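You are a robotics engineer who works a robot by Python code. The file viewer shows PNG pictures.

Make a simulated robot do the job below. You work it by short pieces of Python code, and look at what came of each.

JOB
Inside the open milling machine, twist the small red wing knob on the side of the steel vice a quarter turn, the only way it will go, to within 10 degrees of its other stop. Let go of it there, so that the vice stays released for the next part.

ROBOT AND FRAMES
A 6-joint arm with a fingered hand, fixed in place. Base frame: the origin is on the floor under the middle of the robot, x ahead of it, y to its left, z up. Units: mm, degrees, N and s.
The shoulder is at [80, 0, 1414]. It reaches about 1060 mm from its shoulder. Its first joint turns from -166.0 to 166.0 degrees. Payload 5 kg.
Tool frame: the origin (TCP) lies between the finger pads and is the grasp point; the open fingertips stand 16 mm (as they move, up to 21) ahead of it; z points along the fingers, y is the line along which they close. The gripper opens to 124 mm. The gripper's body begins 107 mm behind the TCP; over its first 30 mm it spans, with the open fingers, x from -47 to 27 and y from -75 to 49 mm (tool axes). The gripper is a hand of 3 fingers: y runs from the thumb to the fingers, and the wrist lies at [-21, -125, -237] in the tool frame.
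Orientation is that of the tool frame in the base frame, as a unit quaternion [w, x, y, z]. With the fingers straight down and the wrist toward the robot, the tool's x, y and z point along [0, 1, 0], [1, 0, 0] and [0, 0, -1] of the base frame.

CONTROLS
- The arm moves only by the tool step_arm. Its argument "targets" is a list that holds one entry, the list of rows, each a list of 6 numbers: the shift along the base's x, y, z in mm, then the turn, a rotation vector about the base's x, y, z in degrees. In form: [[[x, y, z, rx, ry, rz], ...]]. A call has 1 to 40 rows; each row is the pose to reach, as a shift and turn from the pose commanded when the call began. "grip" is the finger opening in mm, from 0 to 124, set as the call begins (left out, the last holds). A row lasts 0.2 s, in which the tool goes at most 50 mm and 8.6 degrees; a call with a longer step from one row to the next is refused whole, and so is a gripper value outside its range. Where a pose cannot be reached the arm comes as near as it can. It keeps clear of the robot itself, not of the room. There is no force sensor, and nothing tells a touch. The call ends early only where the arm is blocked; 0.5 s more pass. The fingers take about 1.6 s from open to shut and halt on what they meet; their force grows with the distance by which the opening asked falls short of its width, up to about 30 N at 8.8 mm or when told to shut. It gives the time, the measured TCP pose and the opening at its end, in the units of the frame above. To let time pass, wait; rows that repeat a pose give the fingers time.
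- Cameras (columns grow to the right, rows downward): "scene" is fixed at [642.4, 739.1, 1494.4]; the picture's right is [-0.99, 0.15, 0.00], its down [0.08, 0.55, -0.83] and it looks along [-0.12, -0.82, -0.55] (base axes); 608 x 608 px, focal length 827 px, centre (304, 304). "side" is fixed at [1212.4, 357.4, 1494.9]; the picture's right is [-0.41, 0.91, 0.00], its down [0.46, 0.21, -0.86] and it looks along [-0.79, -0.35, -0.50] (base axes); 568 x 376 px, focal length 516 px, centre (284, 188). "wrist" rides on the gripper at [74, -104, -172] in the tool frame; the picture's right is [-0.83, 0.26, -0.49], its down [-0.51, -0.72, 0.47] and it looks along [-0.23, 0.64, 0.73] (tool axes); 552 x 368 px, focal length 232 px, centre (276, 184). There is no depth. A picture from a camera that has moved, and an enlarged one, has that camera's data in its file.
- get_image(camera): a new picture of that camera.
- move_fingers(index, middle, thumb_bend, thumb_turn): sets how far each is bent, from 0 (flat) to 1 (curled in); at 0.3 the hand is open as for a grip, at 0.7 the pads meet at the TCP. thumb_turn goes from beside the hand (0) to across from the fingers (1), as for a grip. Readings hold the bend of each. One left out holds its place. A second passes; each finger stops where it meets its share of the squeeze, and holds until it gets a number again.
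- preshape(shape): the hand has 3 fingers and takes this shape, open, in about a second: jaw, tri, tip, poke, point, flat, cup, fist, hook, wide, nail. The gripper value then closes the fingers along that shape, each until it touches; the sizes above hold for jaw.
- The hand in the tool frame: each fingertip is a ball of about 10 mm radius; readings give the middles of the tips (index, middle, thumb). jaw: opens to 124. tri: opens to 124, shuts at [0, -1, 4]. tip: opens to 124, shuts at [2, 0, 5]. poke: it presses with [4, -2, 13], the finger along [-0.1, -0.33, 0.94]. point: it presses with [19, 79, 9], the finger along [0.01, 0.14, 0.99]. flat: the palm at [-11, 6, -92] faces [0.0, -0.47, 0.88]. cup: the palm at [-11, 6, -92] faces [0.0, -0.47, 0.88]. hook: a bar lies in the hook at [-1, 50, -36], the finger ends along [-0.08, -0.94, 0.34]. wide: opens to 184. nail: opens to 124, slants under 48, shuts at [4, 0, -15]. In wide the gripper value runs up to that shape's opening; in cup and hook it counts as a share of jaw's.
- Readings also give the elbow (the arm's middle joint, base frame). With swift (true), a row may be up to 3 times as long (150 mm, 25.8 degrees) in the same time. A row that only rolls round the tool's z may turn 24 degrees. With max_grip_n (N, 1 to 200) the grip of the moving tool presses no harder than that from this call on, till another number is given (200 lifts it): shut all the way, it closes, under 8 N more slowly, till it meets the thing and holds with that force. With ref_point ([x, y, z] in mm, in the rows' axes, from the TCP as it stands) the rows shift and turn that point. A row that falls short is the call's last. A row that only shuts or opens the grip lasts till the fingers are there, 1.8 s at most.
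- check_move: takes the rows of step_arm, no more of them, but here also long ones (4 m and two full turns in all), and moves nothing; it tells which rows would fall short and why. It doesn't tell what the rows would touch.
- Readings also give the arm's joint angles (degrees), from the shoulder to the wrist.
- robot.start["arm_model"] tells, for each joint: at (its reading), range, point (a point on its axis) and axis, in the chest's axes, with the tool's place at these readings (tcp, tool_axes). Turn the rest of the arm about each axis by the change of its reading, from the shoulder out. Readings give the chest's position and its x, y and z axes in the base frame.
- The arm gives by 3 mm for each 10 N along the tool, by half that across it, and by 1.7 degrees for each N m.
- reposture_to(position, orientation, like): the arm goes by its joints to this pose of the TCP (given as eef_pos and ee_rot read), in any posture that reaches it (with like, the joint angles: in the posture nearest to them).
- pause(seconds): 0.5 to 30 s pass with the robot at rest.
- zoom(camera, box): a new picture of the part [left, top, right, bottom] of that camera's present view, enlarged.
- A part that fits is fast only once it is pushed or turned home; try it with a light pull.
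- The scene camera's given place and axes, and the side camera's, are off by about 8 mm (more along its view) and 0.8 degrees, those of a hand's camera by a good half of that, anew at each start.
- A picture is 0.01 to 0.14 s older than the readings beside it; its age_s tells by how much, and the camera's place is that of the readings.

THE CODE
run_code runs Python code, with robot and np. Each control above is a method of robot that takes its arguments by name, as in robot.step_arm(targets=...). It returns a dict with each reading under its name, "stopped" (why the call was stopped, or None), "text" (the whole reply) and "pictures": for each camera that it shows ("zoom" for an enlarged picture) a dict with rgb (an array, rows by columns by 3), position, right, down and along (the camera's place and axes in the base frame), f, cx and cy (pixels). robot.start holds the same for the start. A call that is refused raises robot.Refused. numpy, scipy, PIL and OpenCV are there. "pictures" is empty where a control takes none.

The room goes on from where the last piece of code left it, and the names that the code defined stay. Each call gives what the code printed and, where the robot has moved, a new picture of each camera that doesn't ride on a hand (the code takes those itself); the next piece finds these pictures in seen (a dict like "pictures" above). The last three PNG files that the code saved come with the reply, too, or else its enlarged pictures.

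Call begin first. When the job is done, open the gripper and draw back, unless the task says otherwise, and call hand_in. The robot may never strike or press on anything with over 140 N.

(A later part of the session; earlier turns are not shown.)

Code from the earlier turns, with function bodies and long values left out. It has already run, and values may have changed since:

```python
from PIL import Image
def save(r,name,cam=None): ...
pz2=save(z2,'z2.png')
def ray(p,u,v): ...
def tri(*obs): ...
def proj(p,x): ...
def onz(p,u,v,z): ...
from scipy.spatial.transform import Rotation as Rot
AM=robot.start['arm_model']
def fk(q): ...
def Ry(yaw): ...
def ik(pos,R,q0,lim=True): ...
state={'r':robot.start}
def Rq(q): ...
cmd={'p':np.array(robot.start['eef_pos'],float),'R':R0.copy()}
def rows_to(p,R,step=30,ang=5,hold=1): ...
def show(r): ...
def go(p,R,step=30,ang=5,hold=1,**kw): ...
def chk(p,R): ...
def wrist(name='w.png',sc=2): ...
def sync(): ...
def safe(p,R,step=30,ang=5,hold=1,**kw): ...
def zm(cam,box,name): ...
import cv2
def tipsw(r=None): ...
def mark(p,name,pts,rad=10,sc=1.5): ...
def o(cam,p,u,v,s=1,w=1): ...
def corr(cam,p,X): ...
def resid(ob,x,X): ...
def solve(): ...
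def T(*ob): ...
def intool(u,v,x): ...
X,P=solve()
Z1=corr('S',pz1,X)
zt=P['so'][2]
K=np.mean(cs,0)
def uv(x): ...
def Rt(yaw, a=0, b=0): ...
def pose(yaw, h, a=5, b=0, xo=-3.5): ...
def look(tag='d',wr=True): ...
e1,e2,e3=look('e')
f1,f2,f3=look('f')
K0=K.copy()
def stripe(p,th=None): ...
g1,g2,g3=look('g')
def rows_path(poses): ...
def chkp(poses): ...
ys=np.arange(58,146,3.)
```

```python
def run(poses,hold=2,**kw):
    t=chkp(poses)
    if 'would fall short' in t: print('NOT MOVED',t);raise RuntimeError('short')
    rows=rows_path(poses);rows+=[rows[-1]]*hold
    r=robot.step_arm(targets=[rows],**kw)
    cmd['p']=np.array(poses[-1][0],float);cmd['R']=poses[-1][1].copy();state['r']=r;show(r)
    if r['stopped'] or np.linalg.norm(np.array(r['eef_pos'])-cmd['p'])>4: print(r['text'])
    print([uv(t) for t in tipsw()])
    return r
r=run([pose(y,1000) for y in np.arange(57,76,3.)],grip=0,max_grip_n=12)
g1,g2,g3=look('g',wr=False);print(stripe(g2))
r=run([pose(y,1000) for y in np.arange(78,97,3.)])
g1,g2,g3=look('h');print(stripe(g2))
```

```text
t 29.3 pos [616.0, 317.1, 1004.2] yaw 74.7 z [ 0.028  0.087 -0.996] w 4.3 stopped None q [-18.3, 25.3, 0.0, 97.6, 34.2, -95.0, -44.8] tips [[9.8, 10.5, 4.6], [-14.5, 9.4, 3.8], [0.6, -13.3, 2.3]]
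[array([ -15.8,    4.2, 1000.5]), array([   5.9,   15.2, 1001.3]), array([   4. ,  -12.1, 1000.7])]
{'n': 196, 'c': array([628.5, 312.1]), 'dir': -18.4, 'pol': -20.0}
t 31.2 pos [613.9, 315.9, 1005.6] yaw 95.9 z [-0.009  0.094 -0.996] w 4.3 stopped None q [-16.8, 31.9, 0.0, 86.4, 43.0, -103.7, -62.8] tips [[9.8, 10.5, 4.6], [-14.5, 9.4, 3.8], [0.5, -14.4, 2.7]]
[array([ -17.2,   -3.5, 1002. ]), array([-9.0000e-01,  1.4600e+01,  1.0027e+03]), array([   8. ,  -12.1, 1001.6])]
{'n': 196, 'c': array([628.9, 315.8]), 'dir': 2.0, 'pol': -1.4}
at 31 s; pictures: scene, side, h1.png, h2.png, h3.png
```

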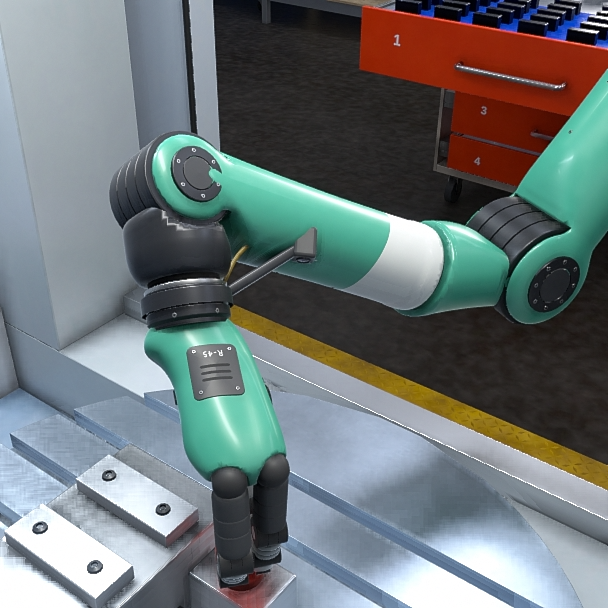

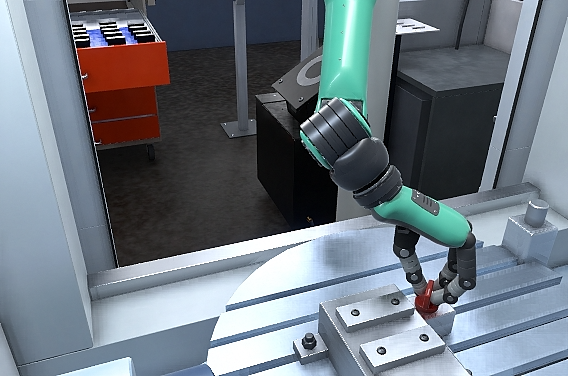

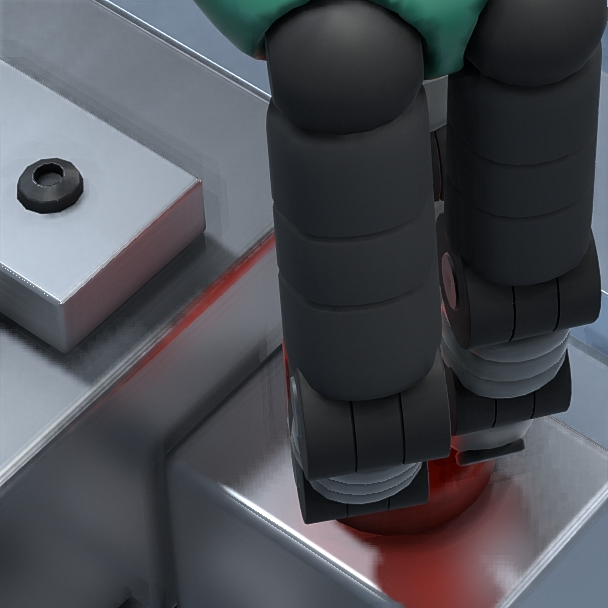

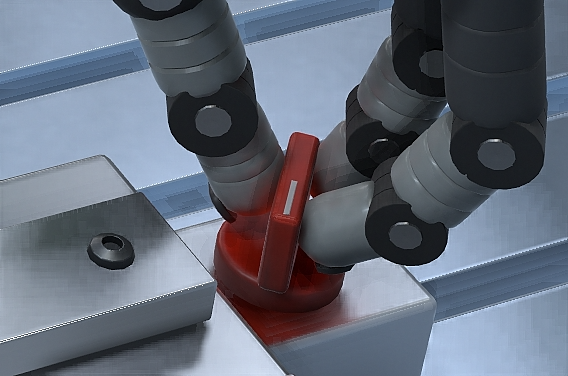

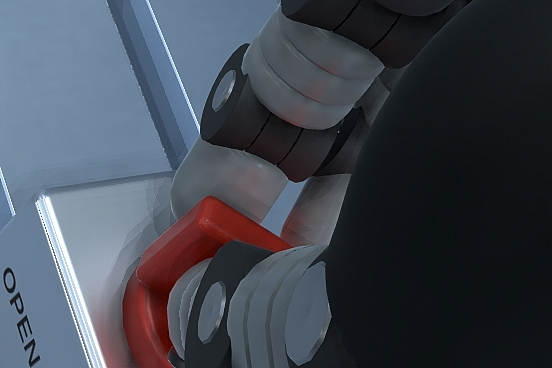

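```python
r=run([pose(93,1000)],hold=4,grip=20)
g1,g2,g3=look('g',wr=False);print(stripe(g2))
r=run([pose(92,1000+1*s,a=5-1*s,b=-20*s) for s in np.linspace(.125,1,8)])
g1,g2,g3=look('h');print(stripe(g2))
```

```text
t 32.5 pos [615.6, 315.9, 1004.8] yaw 93.0 z [-0.008  0.094 -0.996] w 19.8 stopped None q [-16.7, 31.1, 0.0, 87.8, 42.1, -102.4, -60.4] tips [[8.3, 19.9, 5.2], [-15.2, 18.8, 4.4], [-0.5, -21.6, 2.6]]
[array([ -22. ,    5.8, 1001.5]), array([  -5.4,   22.5, 1002.1]), array([  14.8,  -15.5, 1000.2])]
{'n': 201, 'c': array([628.9, 315.8]), 'dir': 2.1, 'pol': -1.4}
t 34.6 pos [613.4, 315.3, 1003.9] yaw 92.1 z [ 0.341  0.081 -0.936] w 19.3 stopped None q [-19.8, 20.5, 0.0, 104.4, 32.7, -91.3, -67.5] tips [[8.3, 19.9, 5.2], [-15.4, 19.9, 5.3], [-0.5, -21.6, 2.6]]
[array([-21.5,   5.9, 997.6]), array([  -6. ,   21.9, 1005.7]), array([  14.1,  -17.1, 1000.1])]
{'n': 213, 'c': array([628.9, 315.8]), 'dir': 2.1, 'pol': -1.4}
at 35 s; pictures: scene, side, h1.png, h2.png, h3.png
```

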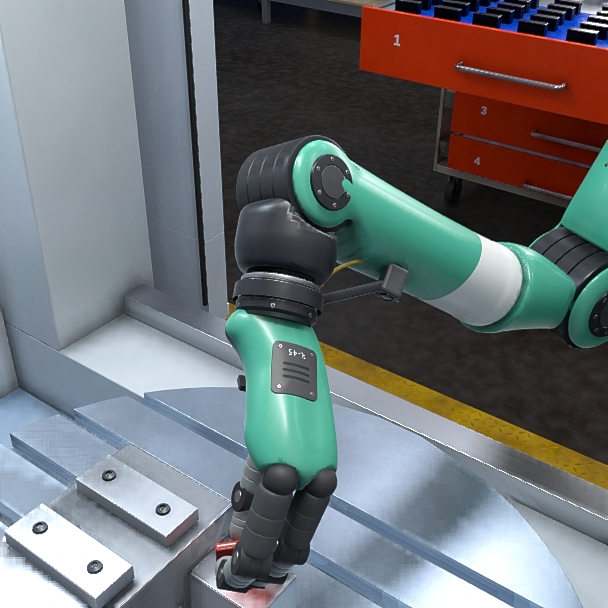

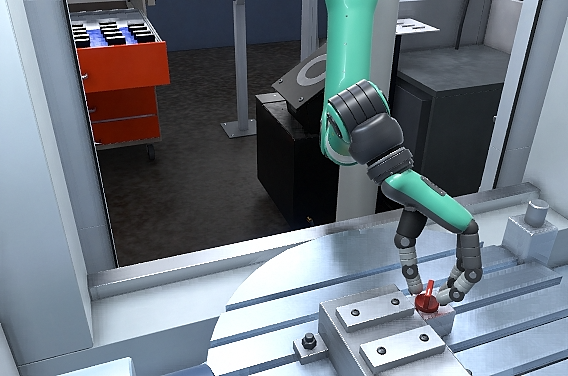

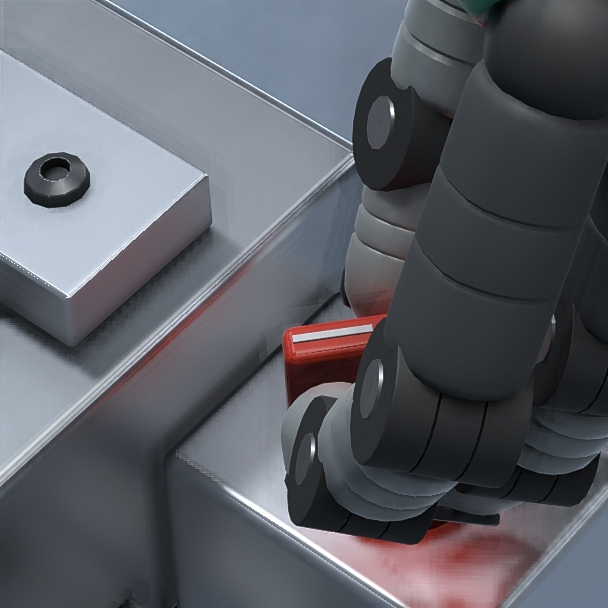

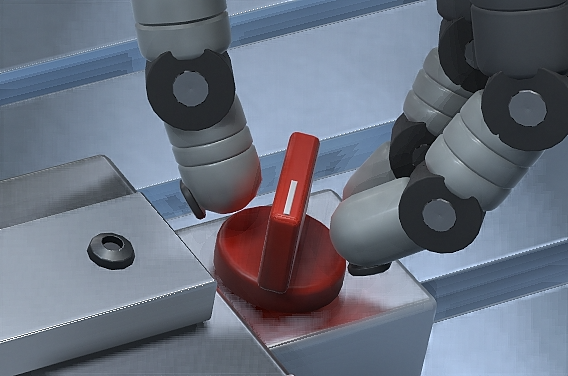

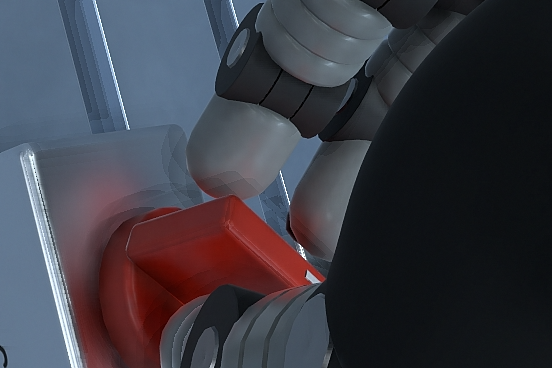

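```python
def P2(y,h=1001): return pose(y,h,a=4,b=-20)
r=run([P2(92)],hold=6,grip=0,max_grip_n=12)
g1,g2,g3=look('g',wr=False);print(stripe(g2))
r=run([P2(y) for y in np.arange(95,123,3.)])
g1,g2,g3=look('h');print(stripe(g2))
```

```text
t 37.0 pos [613.5, 315.3, 1003.7] yaw 92.1 z [ 0.341  0.081 -0.936] w 4.3 stopped None q [-19.8, 20.5, 0.0, 104.3, 32.7, -91.3, -67.5] tips [[8.9, 9.8, 4.5], [-16.4, 11.4, 4.6], [-0.7, -12.5, 2.7]]
[array([-14.6,  -1.5, 997.1]), array([9.0000e-01, 1.6600e+01, 1.0058e+03]), array([   7.7,  -10.7, 1000.5])]
{'n': 213, 'c': array([628.9, 315.8]), 'dir': 2.1, 'pol': -1.4}
t 39.5 pos [614.8, 312.9, 1005.0] yaw 121.7 z [ 0.255  0.236 -0.938] w 4.3 stopped None q [-16.1, 29.6, 0.0, 89.6, 47.0, -105.6, -92.8] tips [[9.2, 11.7, 4.9], [-15.3, 10.3, 4.4], [0.9, -13.3, 2.8]]
[array([-13.3,  -8.3, 998.1]), array([  -6.1,   13.5, 1006.8]), array([  12.9,   -7.2, 1001.1])]
{'n': 225, 'c': array([627.9, 319.8]), 'dir': 25.3, 'pol': 20.2}
at 40 s; pictures: scene, side, h1.png, h2.png, h3.png
```

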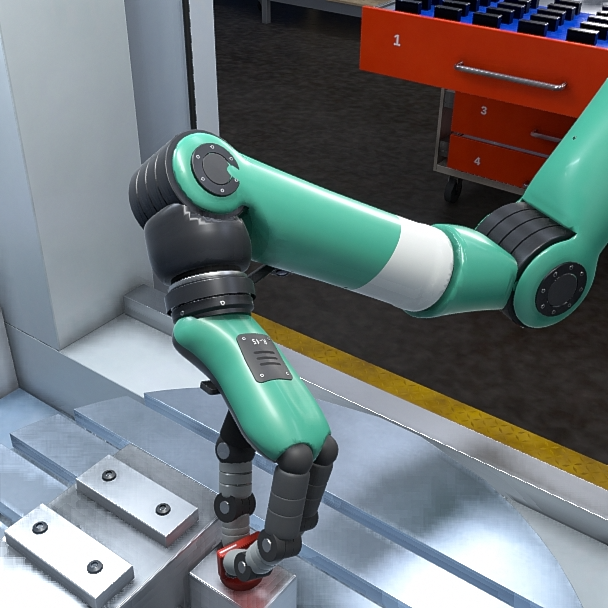

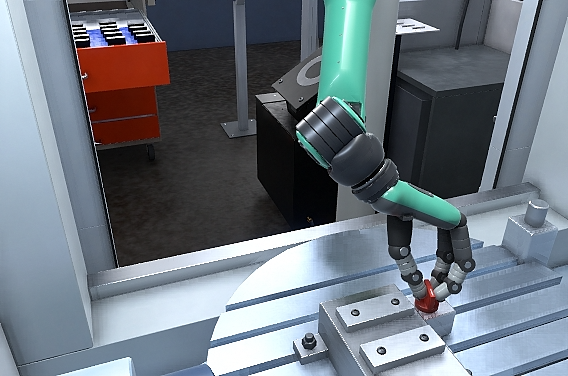

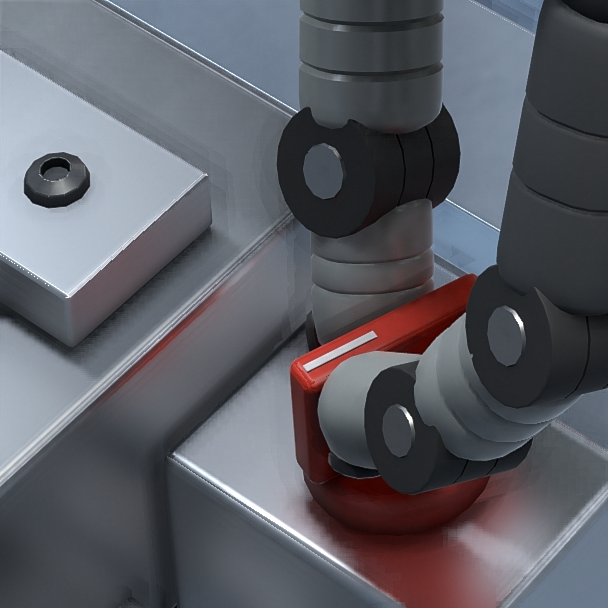

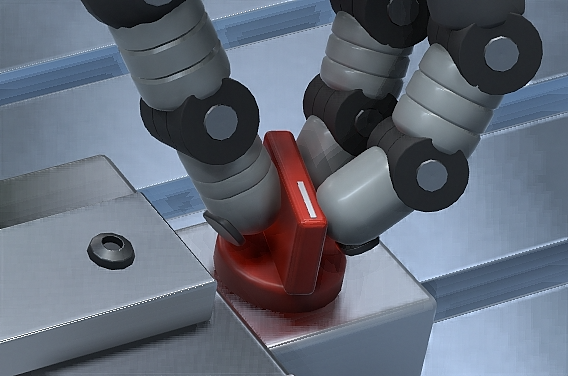

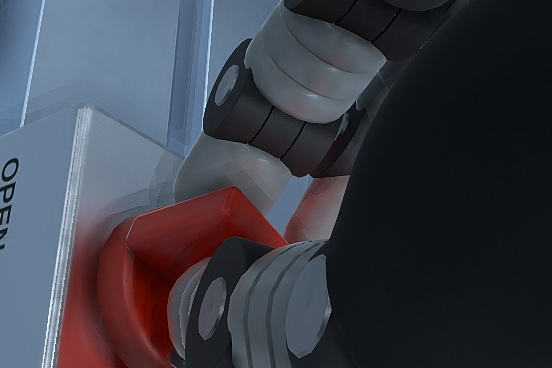

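```python
def gap(q):
    p,R,pts=fk(q)
    cam=p+R@np.array([74,-104,-172-8.]) # model TCP lies 8 mm ahead of the real one
    a,b=pts[4],pts[5];d=(b-a)/np.linalg.norm(b-a);w=cam-a
    return round(float(np.linalg.norm(w-d*(w@d))),1),(w-d*(w@d)).round()
print('now',gap(state['r']['joint angles']))
print('before',gap([-16.8, 31.9, 0.0, 86.4, 43.0, -103.7, -62.8]),gap([-19.8, 20.5, 0.0, 104.3, 32.7, -91.3, -67.5]),gap([-5.9, 30.0, 0.0, 116.4, 24.2, -113.7, -22.6]),gap(AM['at']))
q=state['r']['joint angles']
for y in (110,116,122,128,134,138,142,145):
    p,R=P2(y);q,e=ik(p+R[:,2]*8,R,q,lim=False);print(y,q,gap(q))
print(chkp([P2(y) for y in np.arange(124,145,2.)]))
```

```text
now (38.3, array([ 16.,  12., -33.]))
before (44.4, array([-10.,  43.,  -6.])) (59.7, array([  4.,  51., -30.])) (87.3, array([-12.,  86.,   2.])) (101.2, array([ 46.,  89., -14.]))
110 [-17.2  25.8   0.   96.   42.5 -99.7 -83. ] (41.7, array([ 11.,  28., -29.]))
116 [ -16.6   27.7    0.    92.8   44.9 -102.6  -88. ] (38.9, array([ 13.,  20., -31.]))
122 [ -16.3   29.7    0.    89.4   46.8 -105.6  -92.9] (38.4, array([ 16.,  12., -33.]))
128 [ -16.2   31.8    0.    85.8   48.3 -108.6  -97.9] (40.4, array([ 18.,   4., -36.]))
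134 [ -16.2   34.     0.    82.    49.2 -111.5 -103. ] (44.7, array([ 21.,  -3., -39.]))
138 [ -16.3   35.5    0.    79.4   49.6 -113.4 -106.4] (48.2, array([ 23.,  -8., -42.]))
142 [ -16.4   37.     0.    76.7   49.8 -115.3 -109.9] (52.3, array([ 24., -13., -45.]))
145 [ -16.6   38.2    0.    74.6   49.7 -116.7 -112.5] (55.4, array([ 25., -16., -47.]))
every row is in reach
fingertips at the last pose, as now bent (base frame): [[602.0, 314.0, 997.0], [617.0, 332.0, 1007.0], [626.0, 305.0, 1000.0]]
at 40 s; pictures: scene, side
```

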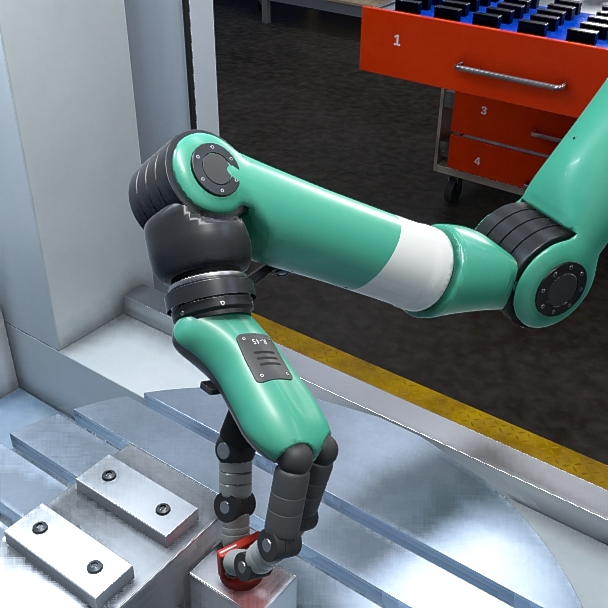

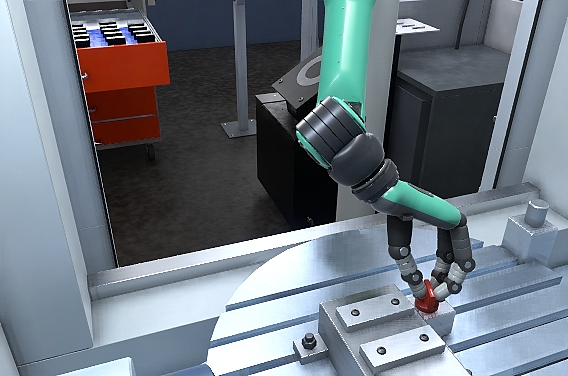

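```python
k=zm('scene',[200,190,350,340],'k.png')
r=run([P2(y) for y in np.arange(124,137,2.)])
g1,g2,g3=look('g',wr=False);print(stripe(g2))
r=run([P2(y) for y in (138,140)])
g1,g2,g3=look('h',wr=False);print(stripe(g2))
Image.fromarray(k['rgb']).save('k.png')
```

```text
t 41.4 pos [614.9, 314.4, 1004.6] yaw 135.8 z [ 0.188  0.297 -0.936] w 5.7 stopped None q [-15.9, 34.6, 0.0, 80.8, 49.9, -112.4, -104.6] tips [[8.6, 10.4, 4.5], [-15.3, 10.3, 4.4], [0.9, -13.3, 2.8]]
[array([-11.6,  -9.8, 998.2]), array([ -11.2,   12.6, 1006.5]), array([  12.2,   -2.8, 1000.6])]
{'n': 226, 'c': array([626.4, 322.1]), 'dir': 41.1, 'pol': 34.9}
t 42.3 pos [615.1, 314.1, 1004.8] yaw 139.8 z [ 0.165  0.311 -0.936] w 5.7 stopped None q [-16.0, 36.1, 0.0, 78.0, 50.2, -114.4, -108.1] tips [[8.6, 10.4, 4.5], [-15.3, 10.3, 4.4], [0.9, -13.3, 2.8]]
[array([-10.8, -10.6, 998.5]), array([ -11.9,   11.8, 1006.8]), array([  12.5,   -2. , 1000.8])]
{'n': 225, 'c': array([625.9, 322.7]), 'dir': 45.1, 'pol': 38.7}
at 42 s; pictures: scene, side, h1.png, h2.png, k.png
```

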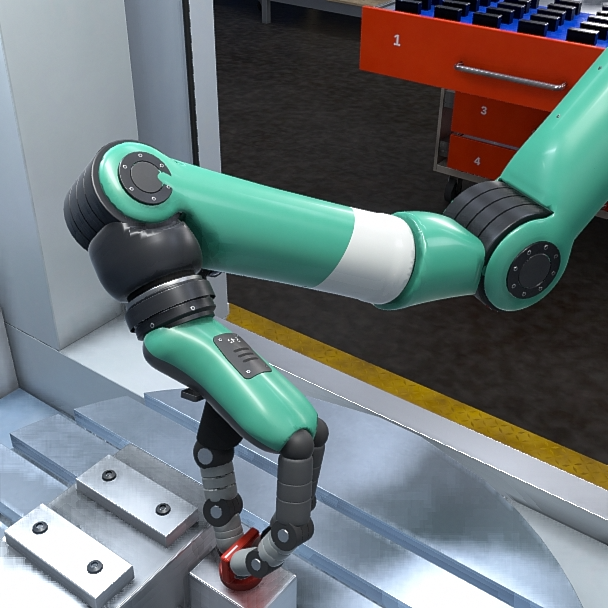

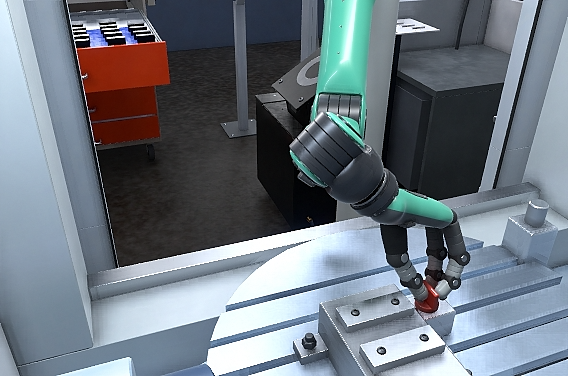

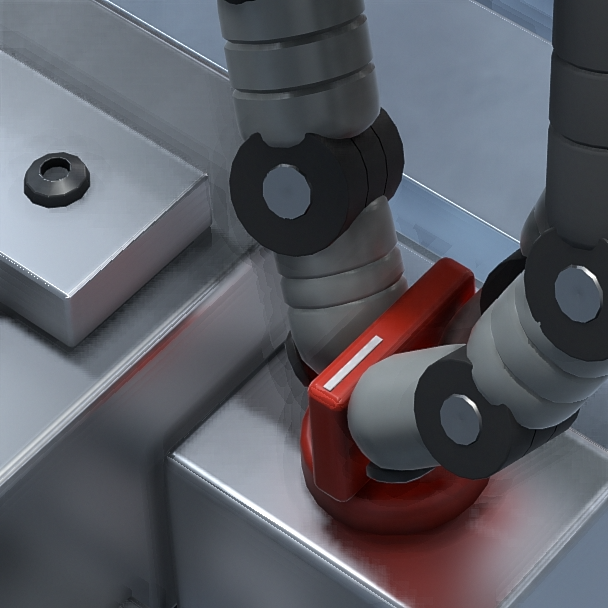

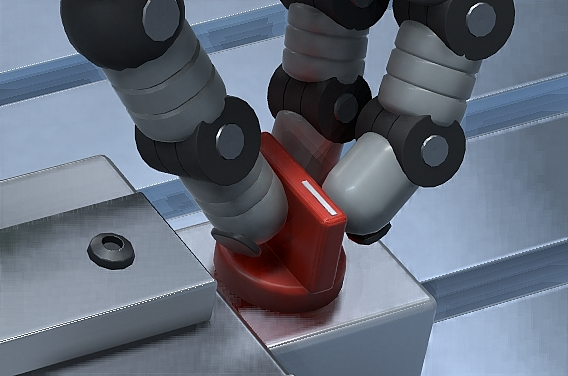

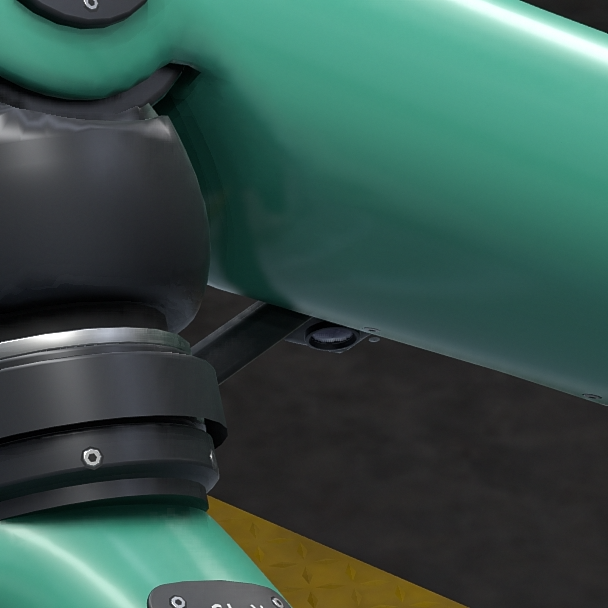

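```python
r=run([pose(141.5,1000.7,a=4,b=-21),pose(143.2,1000.5,a=4,b=-22)])
g1,g2,g3=look('h',wr=False);print(stripe(g2))
```

```text
t 43.2 pos [615.0, 311.9, 1003.5] yaw 142.9 z [ 0.166  0.339 -0.926] w 6.1 stopped None q [-15.8, 36.5, 0.0, 77.1, 50.9, -115.2, -111.6] tips [[9.1, 11.4, 5.1], [-15.3, 10.3, 4.4], [0.9, -13.3, 2.8]]
[array([ -9.9, -13. , 996.3]), array([ -11.2,    9.5, 1005.9]), array([ 13.9,  -2.8, 999.5])]
{'n': 225, 'c': array([626. , 322.7]), 'dir': 44.8, 'pol': 38.8}
at 43 s; pictures: scene, side, h1.png, h2.png
```

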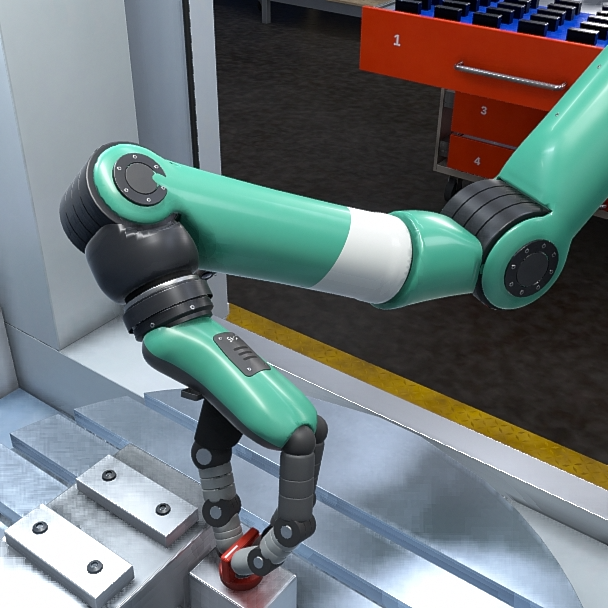

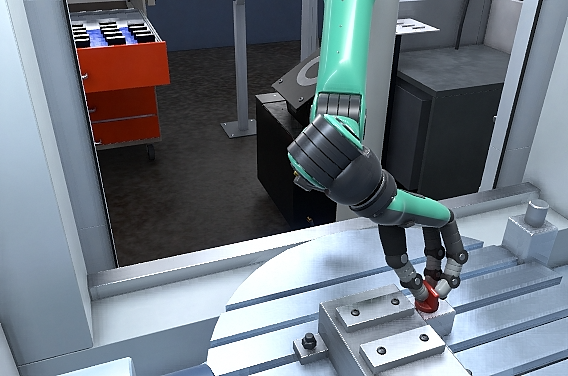

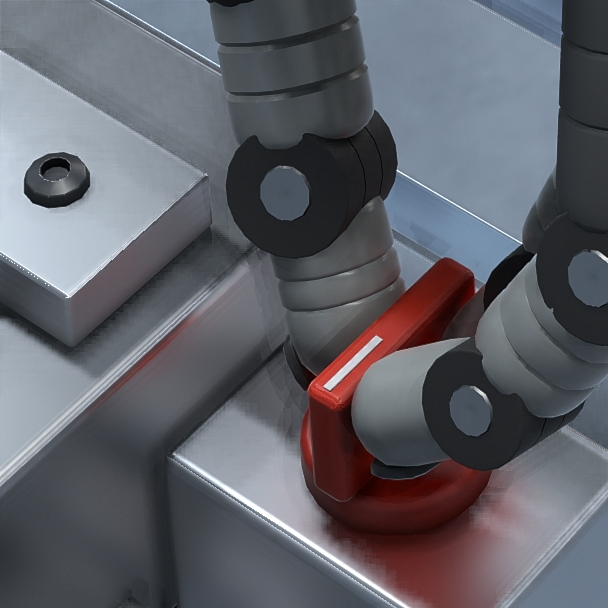

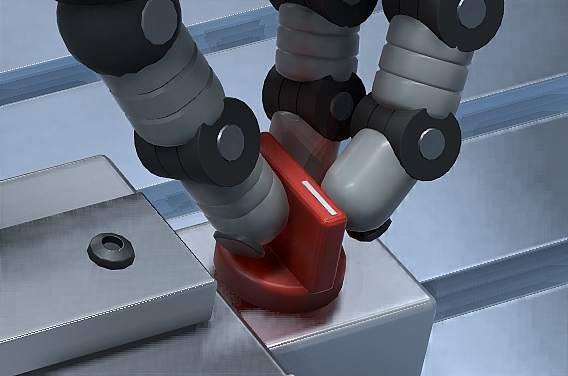

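```python
r=run([pose(143.2,1000.5,a=4,b=-22)],hold=4,grip=17)
r=run([pose(140,1001.5,a=4,b=-22)],hold=1)
g1,g2,g3=look('h',wr=False);print(stripe(g2))
q=state['r']['joint angles']
for y,h,a,b in ((140,1010,4,-27),(140,1025,4,-33),(140,1040,4,-38),(142,1070,4,-48),(145,1100,4,-58),(145,1100,4,-70),(145,1100,15,-70),(145,1150,4,-80)):
    p,R=pose(y,h,a,b);q,e=ik(p+R[:,2]*8,R,q,lim=False);pts=fk(q)[2];print(y,h,a,b,q,gap(q)[0],pts[3].round(),pts[5].round())
for j6 in (-115,-100,-90,-80,-70,-60):
    print(j6,[gap([0,30,0,90,0,j6,j7])[0] for j7 in (-130,-120,-110,-100,-90,-80,-60,-40)])
```

```text
t 45.2 pos [615.0, 312.0, 1003.4] yaw 143.2 z [ 0.166  0.338 -0.926] w 17.5 stopped None q [-15.9, 36.5, 0.0, 77.1, 50.8, -115.2, -111.7] tips [[8.5, 17.9, 5.2], [-15.4, 18.2, 5.7], [-0.3, -18.8, 3.1]]
[array([-16.4, -13.3, 996.8]), array([ -19.3,    8.9, 1005.2]), array([ 1.910e+01, -7.000e-01,  9.992e+02])]
t 45.8 pos [614.6, 312.1, 1003.8] yaw 140.2 z [ 0.183  0.33  -0.926] w 17.5 stopped None q [-15.8, 35.3, 0.0, 79.3, 50.7, -113.8, -109.0] tips [[8.5, 17.9, 5.2], [-15.4, 18.2, 5.7], [-0.3, -18.8, 3.1]]
[array([-17.2, -12.6, 997.2]), array([ -18.9,    9.7, 1005.6]), array([ 18.9,  -1.9, 999.6])]
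{'n': 226, 'c': array([625.9, 322.6]), 'dir': 44.8, 'pol': 38.6}
140 1010 4 -27 [ -15.    33.1    0.    83.6   52.8 -111.6 -110.4] 55.4 [ 332.   67. 1087.] [ 667.  157. 1218.]
140 1025 4 -33 [ -13.8   30.9    0.    88.2   55.7 -109.3 -111.9] 59.3 [ 321.   59. 1078.] [ 652.  141. 1222.]
140 1040 4 -38 [ -12.8   29.3    0.    91.7   58.1 -107.4 -113.2] 62.7 [ 313.   53. 1071.] [ 640.  127. 1227.]
142 1070 4 -48 [ -10.8   27.2    0.    96.    63.9 -104.2 -118. ] 71.6 [ 302.   42. 1063.] [ 626.  104. 1231.]
145 1100 4 -58 [  -8.9   26.     0.    97.9   70.7 -101.5 -124. ] 80.9 [ 296.   34. 1058.] [ 619.   85. 1230.]
145 1100 4 -70 [  -7.1   21.1    0.    98.5   77.1  -94.3 -135. ] 96.8 [ 266.   23. 1041.] [ 603.   65. 1188.]
145 1100 15 -70 [  -6.1   21.1    0.    94.    84.3  -92.5 -130.9] 94.3 [ 266.   20. 1041.] [ 614.   57. 1161.]
145 1150 4 -80 [  -6.2   20.4    0.   101.6   83.5  -90.  -138.6] 101.9 [ 262.   20. 1038.] [ 593.   56. 1200.]
-115 [79.8, 66.9, 52.6, 37.2, 22.0, 12.0, 35.1, 65.1]
-100 [88.5, 77.5, 65.6, 54.0, 44.8, 40.7, 52.6, 75.9]
-90 [95.2, 86.1, 76.6, 67.7, 61.1, 58.5, 66.7, 84.9]
-80 [101.5, 94.6, 87.4, 80.9, 76.3, 74.4, 80.2, 93.6]
-70 [106.8, 102.1, 97.1, 92.6, 89.4, 88.1, 92.0, 101.4]
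-60 [110.7, 107.9, 104.8, 102.0, 99.9, 99.2, 101.6, 107.5]
at 46 s; pictures: scene, side, h1.png, h2.png
```

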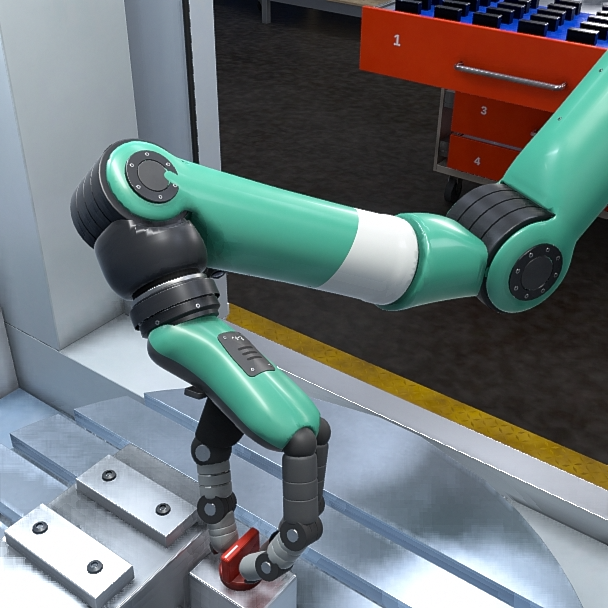

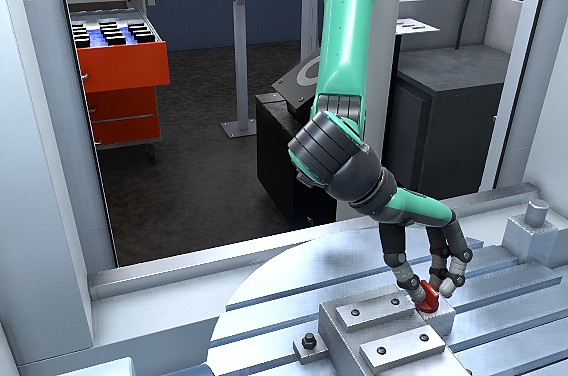

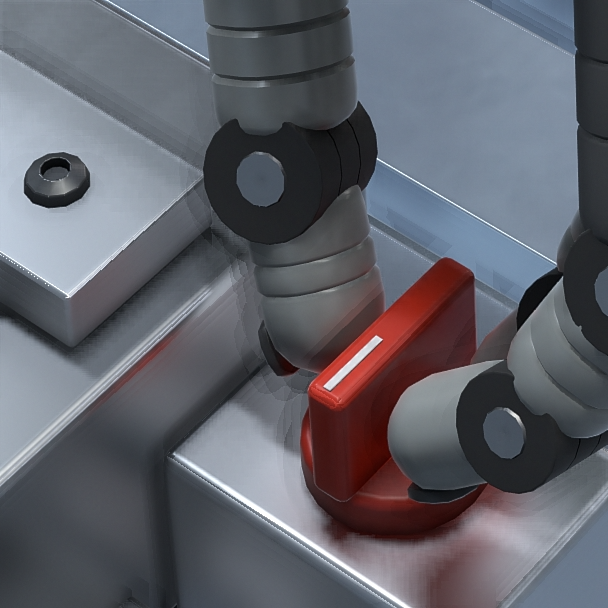

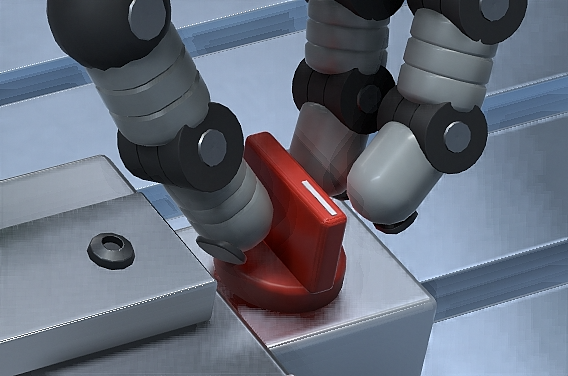

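```python
keys=np.array([(140,1001.5,4,-22),(140,1012,4,-26),(140,1025,4,-32),(140,1040,4,-38)],float)
def interp(keys,n):
    out=[]
    for a,b in zip(keys[:-1],keys[1:]):
        for s in np.linspace(0,1,n+1)[1:]: out.append(pose(*(a+(b-a)*s)))
    return out
r=run(interp(keys,3))
g1,g2,g3=look('g',wr=False);print(stripe(g2))
keys=np.array([(140,1040,4,-38),(142,1070,4,-48),(145,1110,4,-58),(145,1160,4,-68)],float)
r=run(interp(keys,3))
g1,g2,g3=look('h',wr=False);print(stripe(g2))
```

```text
t 48.1 pos [614.9, 310.9, 1041.4] yaw 140.3 z [ 0.352  0.509 -0.786] w 17.5 stopped None q [-12.5, 29.0, 0.0, 91.9, 58.3, -107.8, -113.6] tips [[8.5, 17.9, 5.2], [-15.4, 18.2, 5.7], [-0.3, -18.8, 3.1]]
[array([ -16.4,  -10.8, 1033.3]), array([ -17.5,    8.3, 1047.7]), array([  20. ,   -1.8, 1037.8])]
{'n': 217, 'c': array([626. , 322.8]), 'dir': 44.4, 'pol': 38.8}
t 50.4 pos [613.2, 311.6, 1159.6] yaw 145.1 z [ 0.507  0.775 -0.377] w 17.5 stopped None q [-6.8, 25.1, 0.0, 103.5, 77.1, -97.9, -124.9] tips [[8.5, 17.9, 5.2], [-15.4, 18.2, 5.7], [-0.3, -18.8, 3.1]]
[array([ -18.6,   -8. , 1151.1]), array([ -19. ,    1.6, 1173. ]), array([ 1.7800e+01, -1.0000e-01,  1.1573e+03])]
{'n': 228, 'c': array([625.9, 322.6]), 'dir': 45.1, 'pol': 38.6}
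at 50 s; pictures: scene, side, g2.png, h1.png, h2.png
```

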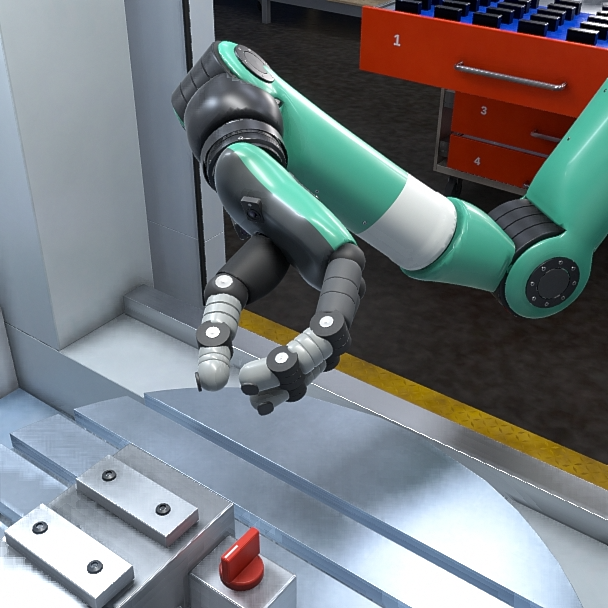

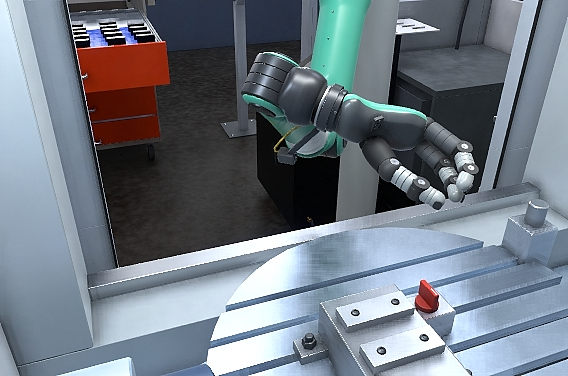

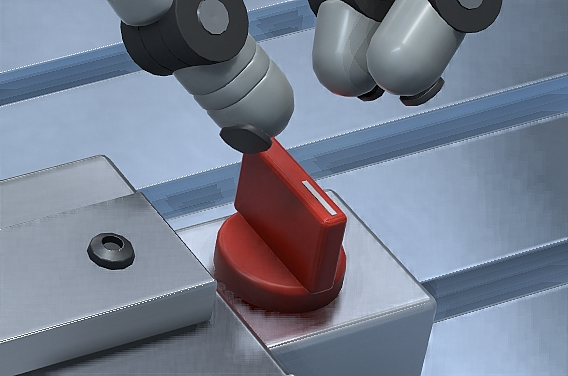

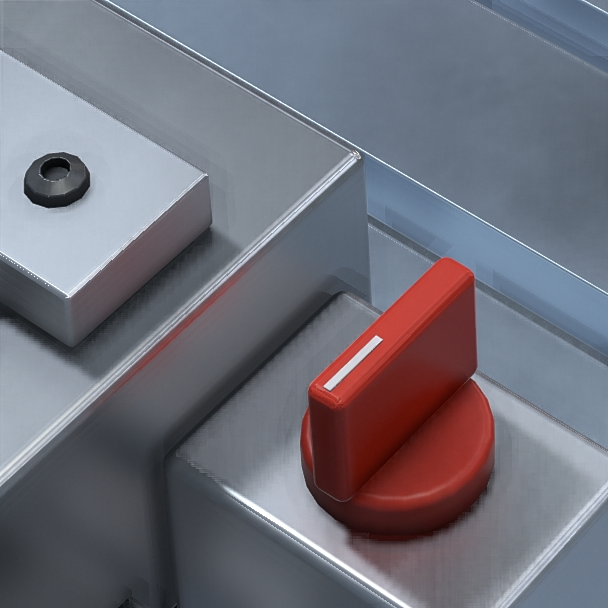

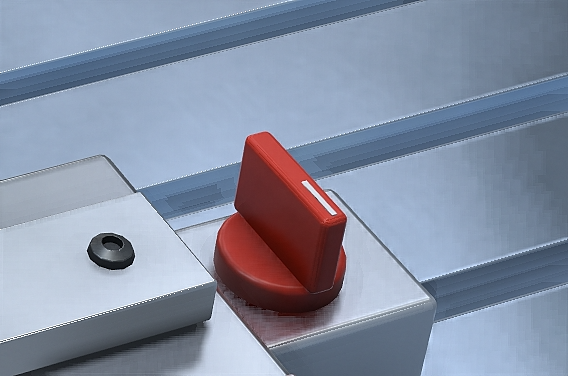

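```python
p0=cmd['p'].copy();Rn=cmd['R'].copy()
tgt=p0+np.array([-30,-50,40.])
q,e=ik(tgt+Rn[:,2]*8,Rn,state['r']['joint angles'],lim=False);print(q,gap(q),fk(q)[2][5].round())
r=run([(p0+(tgt-p0)*s,Rn) for s in np.linspace(.2,1,5)],hold=5,grip=124)
r=robot.pause(seconds=5);state['r']=r
g1,g2,g3=look('h',wr=False);print('side',stripe(pz2),stripe(g2))
G=corr('S',g1,X)
a=onz(G,327,387,zt);b=onz(G,380,338,zt);print('scene dir',np.degrees(np.arctan2(*(a-b)[1::-1])))
a=onz(Z1,219,225,zt);b=onz(Z1,288,265,zt);print('scene dir at start',np.degrees(np.arctan2(*(a-b)[1::-1])))
```

```text
[  -2.1   25.2    0.   111.4   81.7 -102.7 -117.8] (72.6, array([ 46.,  33., -45.])) [ 575.   18. 1295.]
t 52.5 pos [584.0, 261.3, 1198.0] yaw 145.1 z [ 0.507  0.775 -0.377] w 122.9 stopped None q [-1.4, 24.6, 0.0, 111.7, 82.1, -103.2, -117.8] tips [[9.2, 69.8, 3.8], [-16.4, 72.0, 4.8], [-0.7, -72.7, 2.9]]
[array([ -54.4,  -74.8, 1193.3]), array([ -56.7,  -64.4, 1216.7]), array([  85.7,  -47. , 1192.2])]
side {'n': 164, 'c': array([625.9, 308. ]), 'dir': -45.3, 'pol': -44.3} {'n': 225, 'c': array([625.9, 322.6]), 'dir': 45.2, 'pol': 38.5}
scene dir 43.19126067750803
scene dir at start -43.46839220798933
at 58 s; pictures: scene, side, h1.png, h2.png
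```

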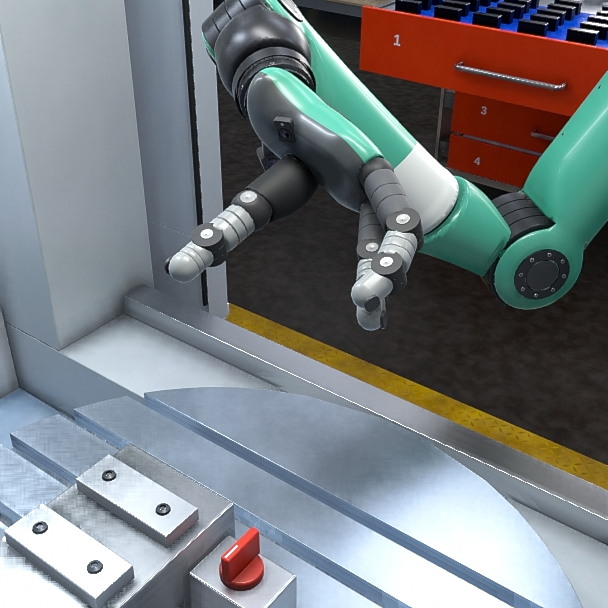

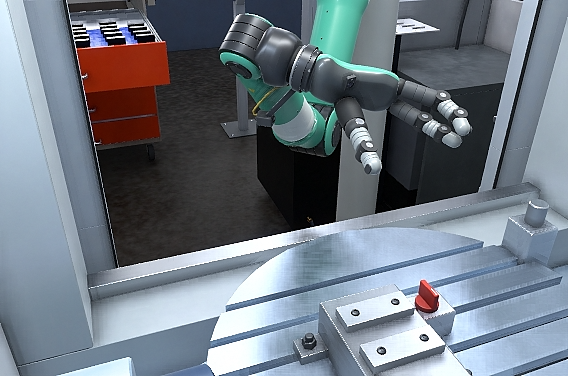

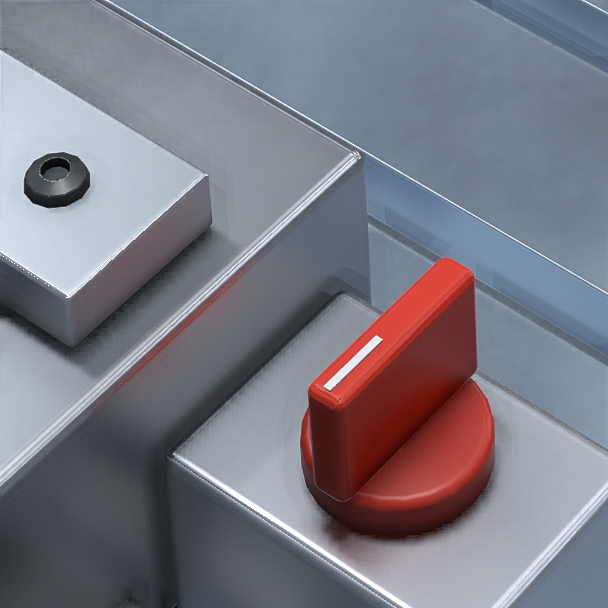

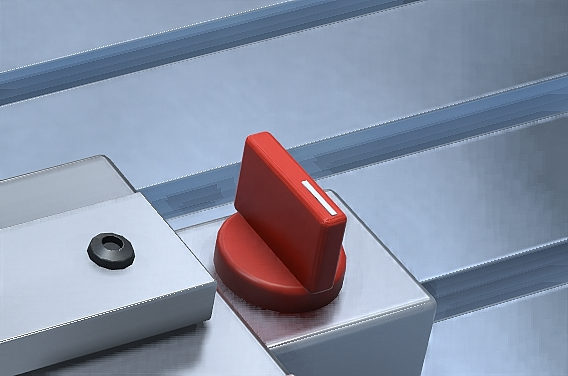

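Request:
hand_in()

```text
Handed in.
```

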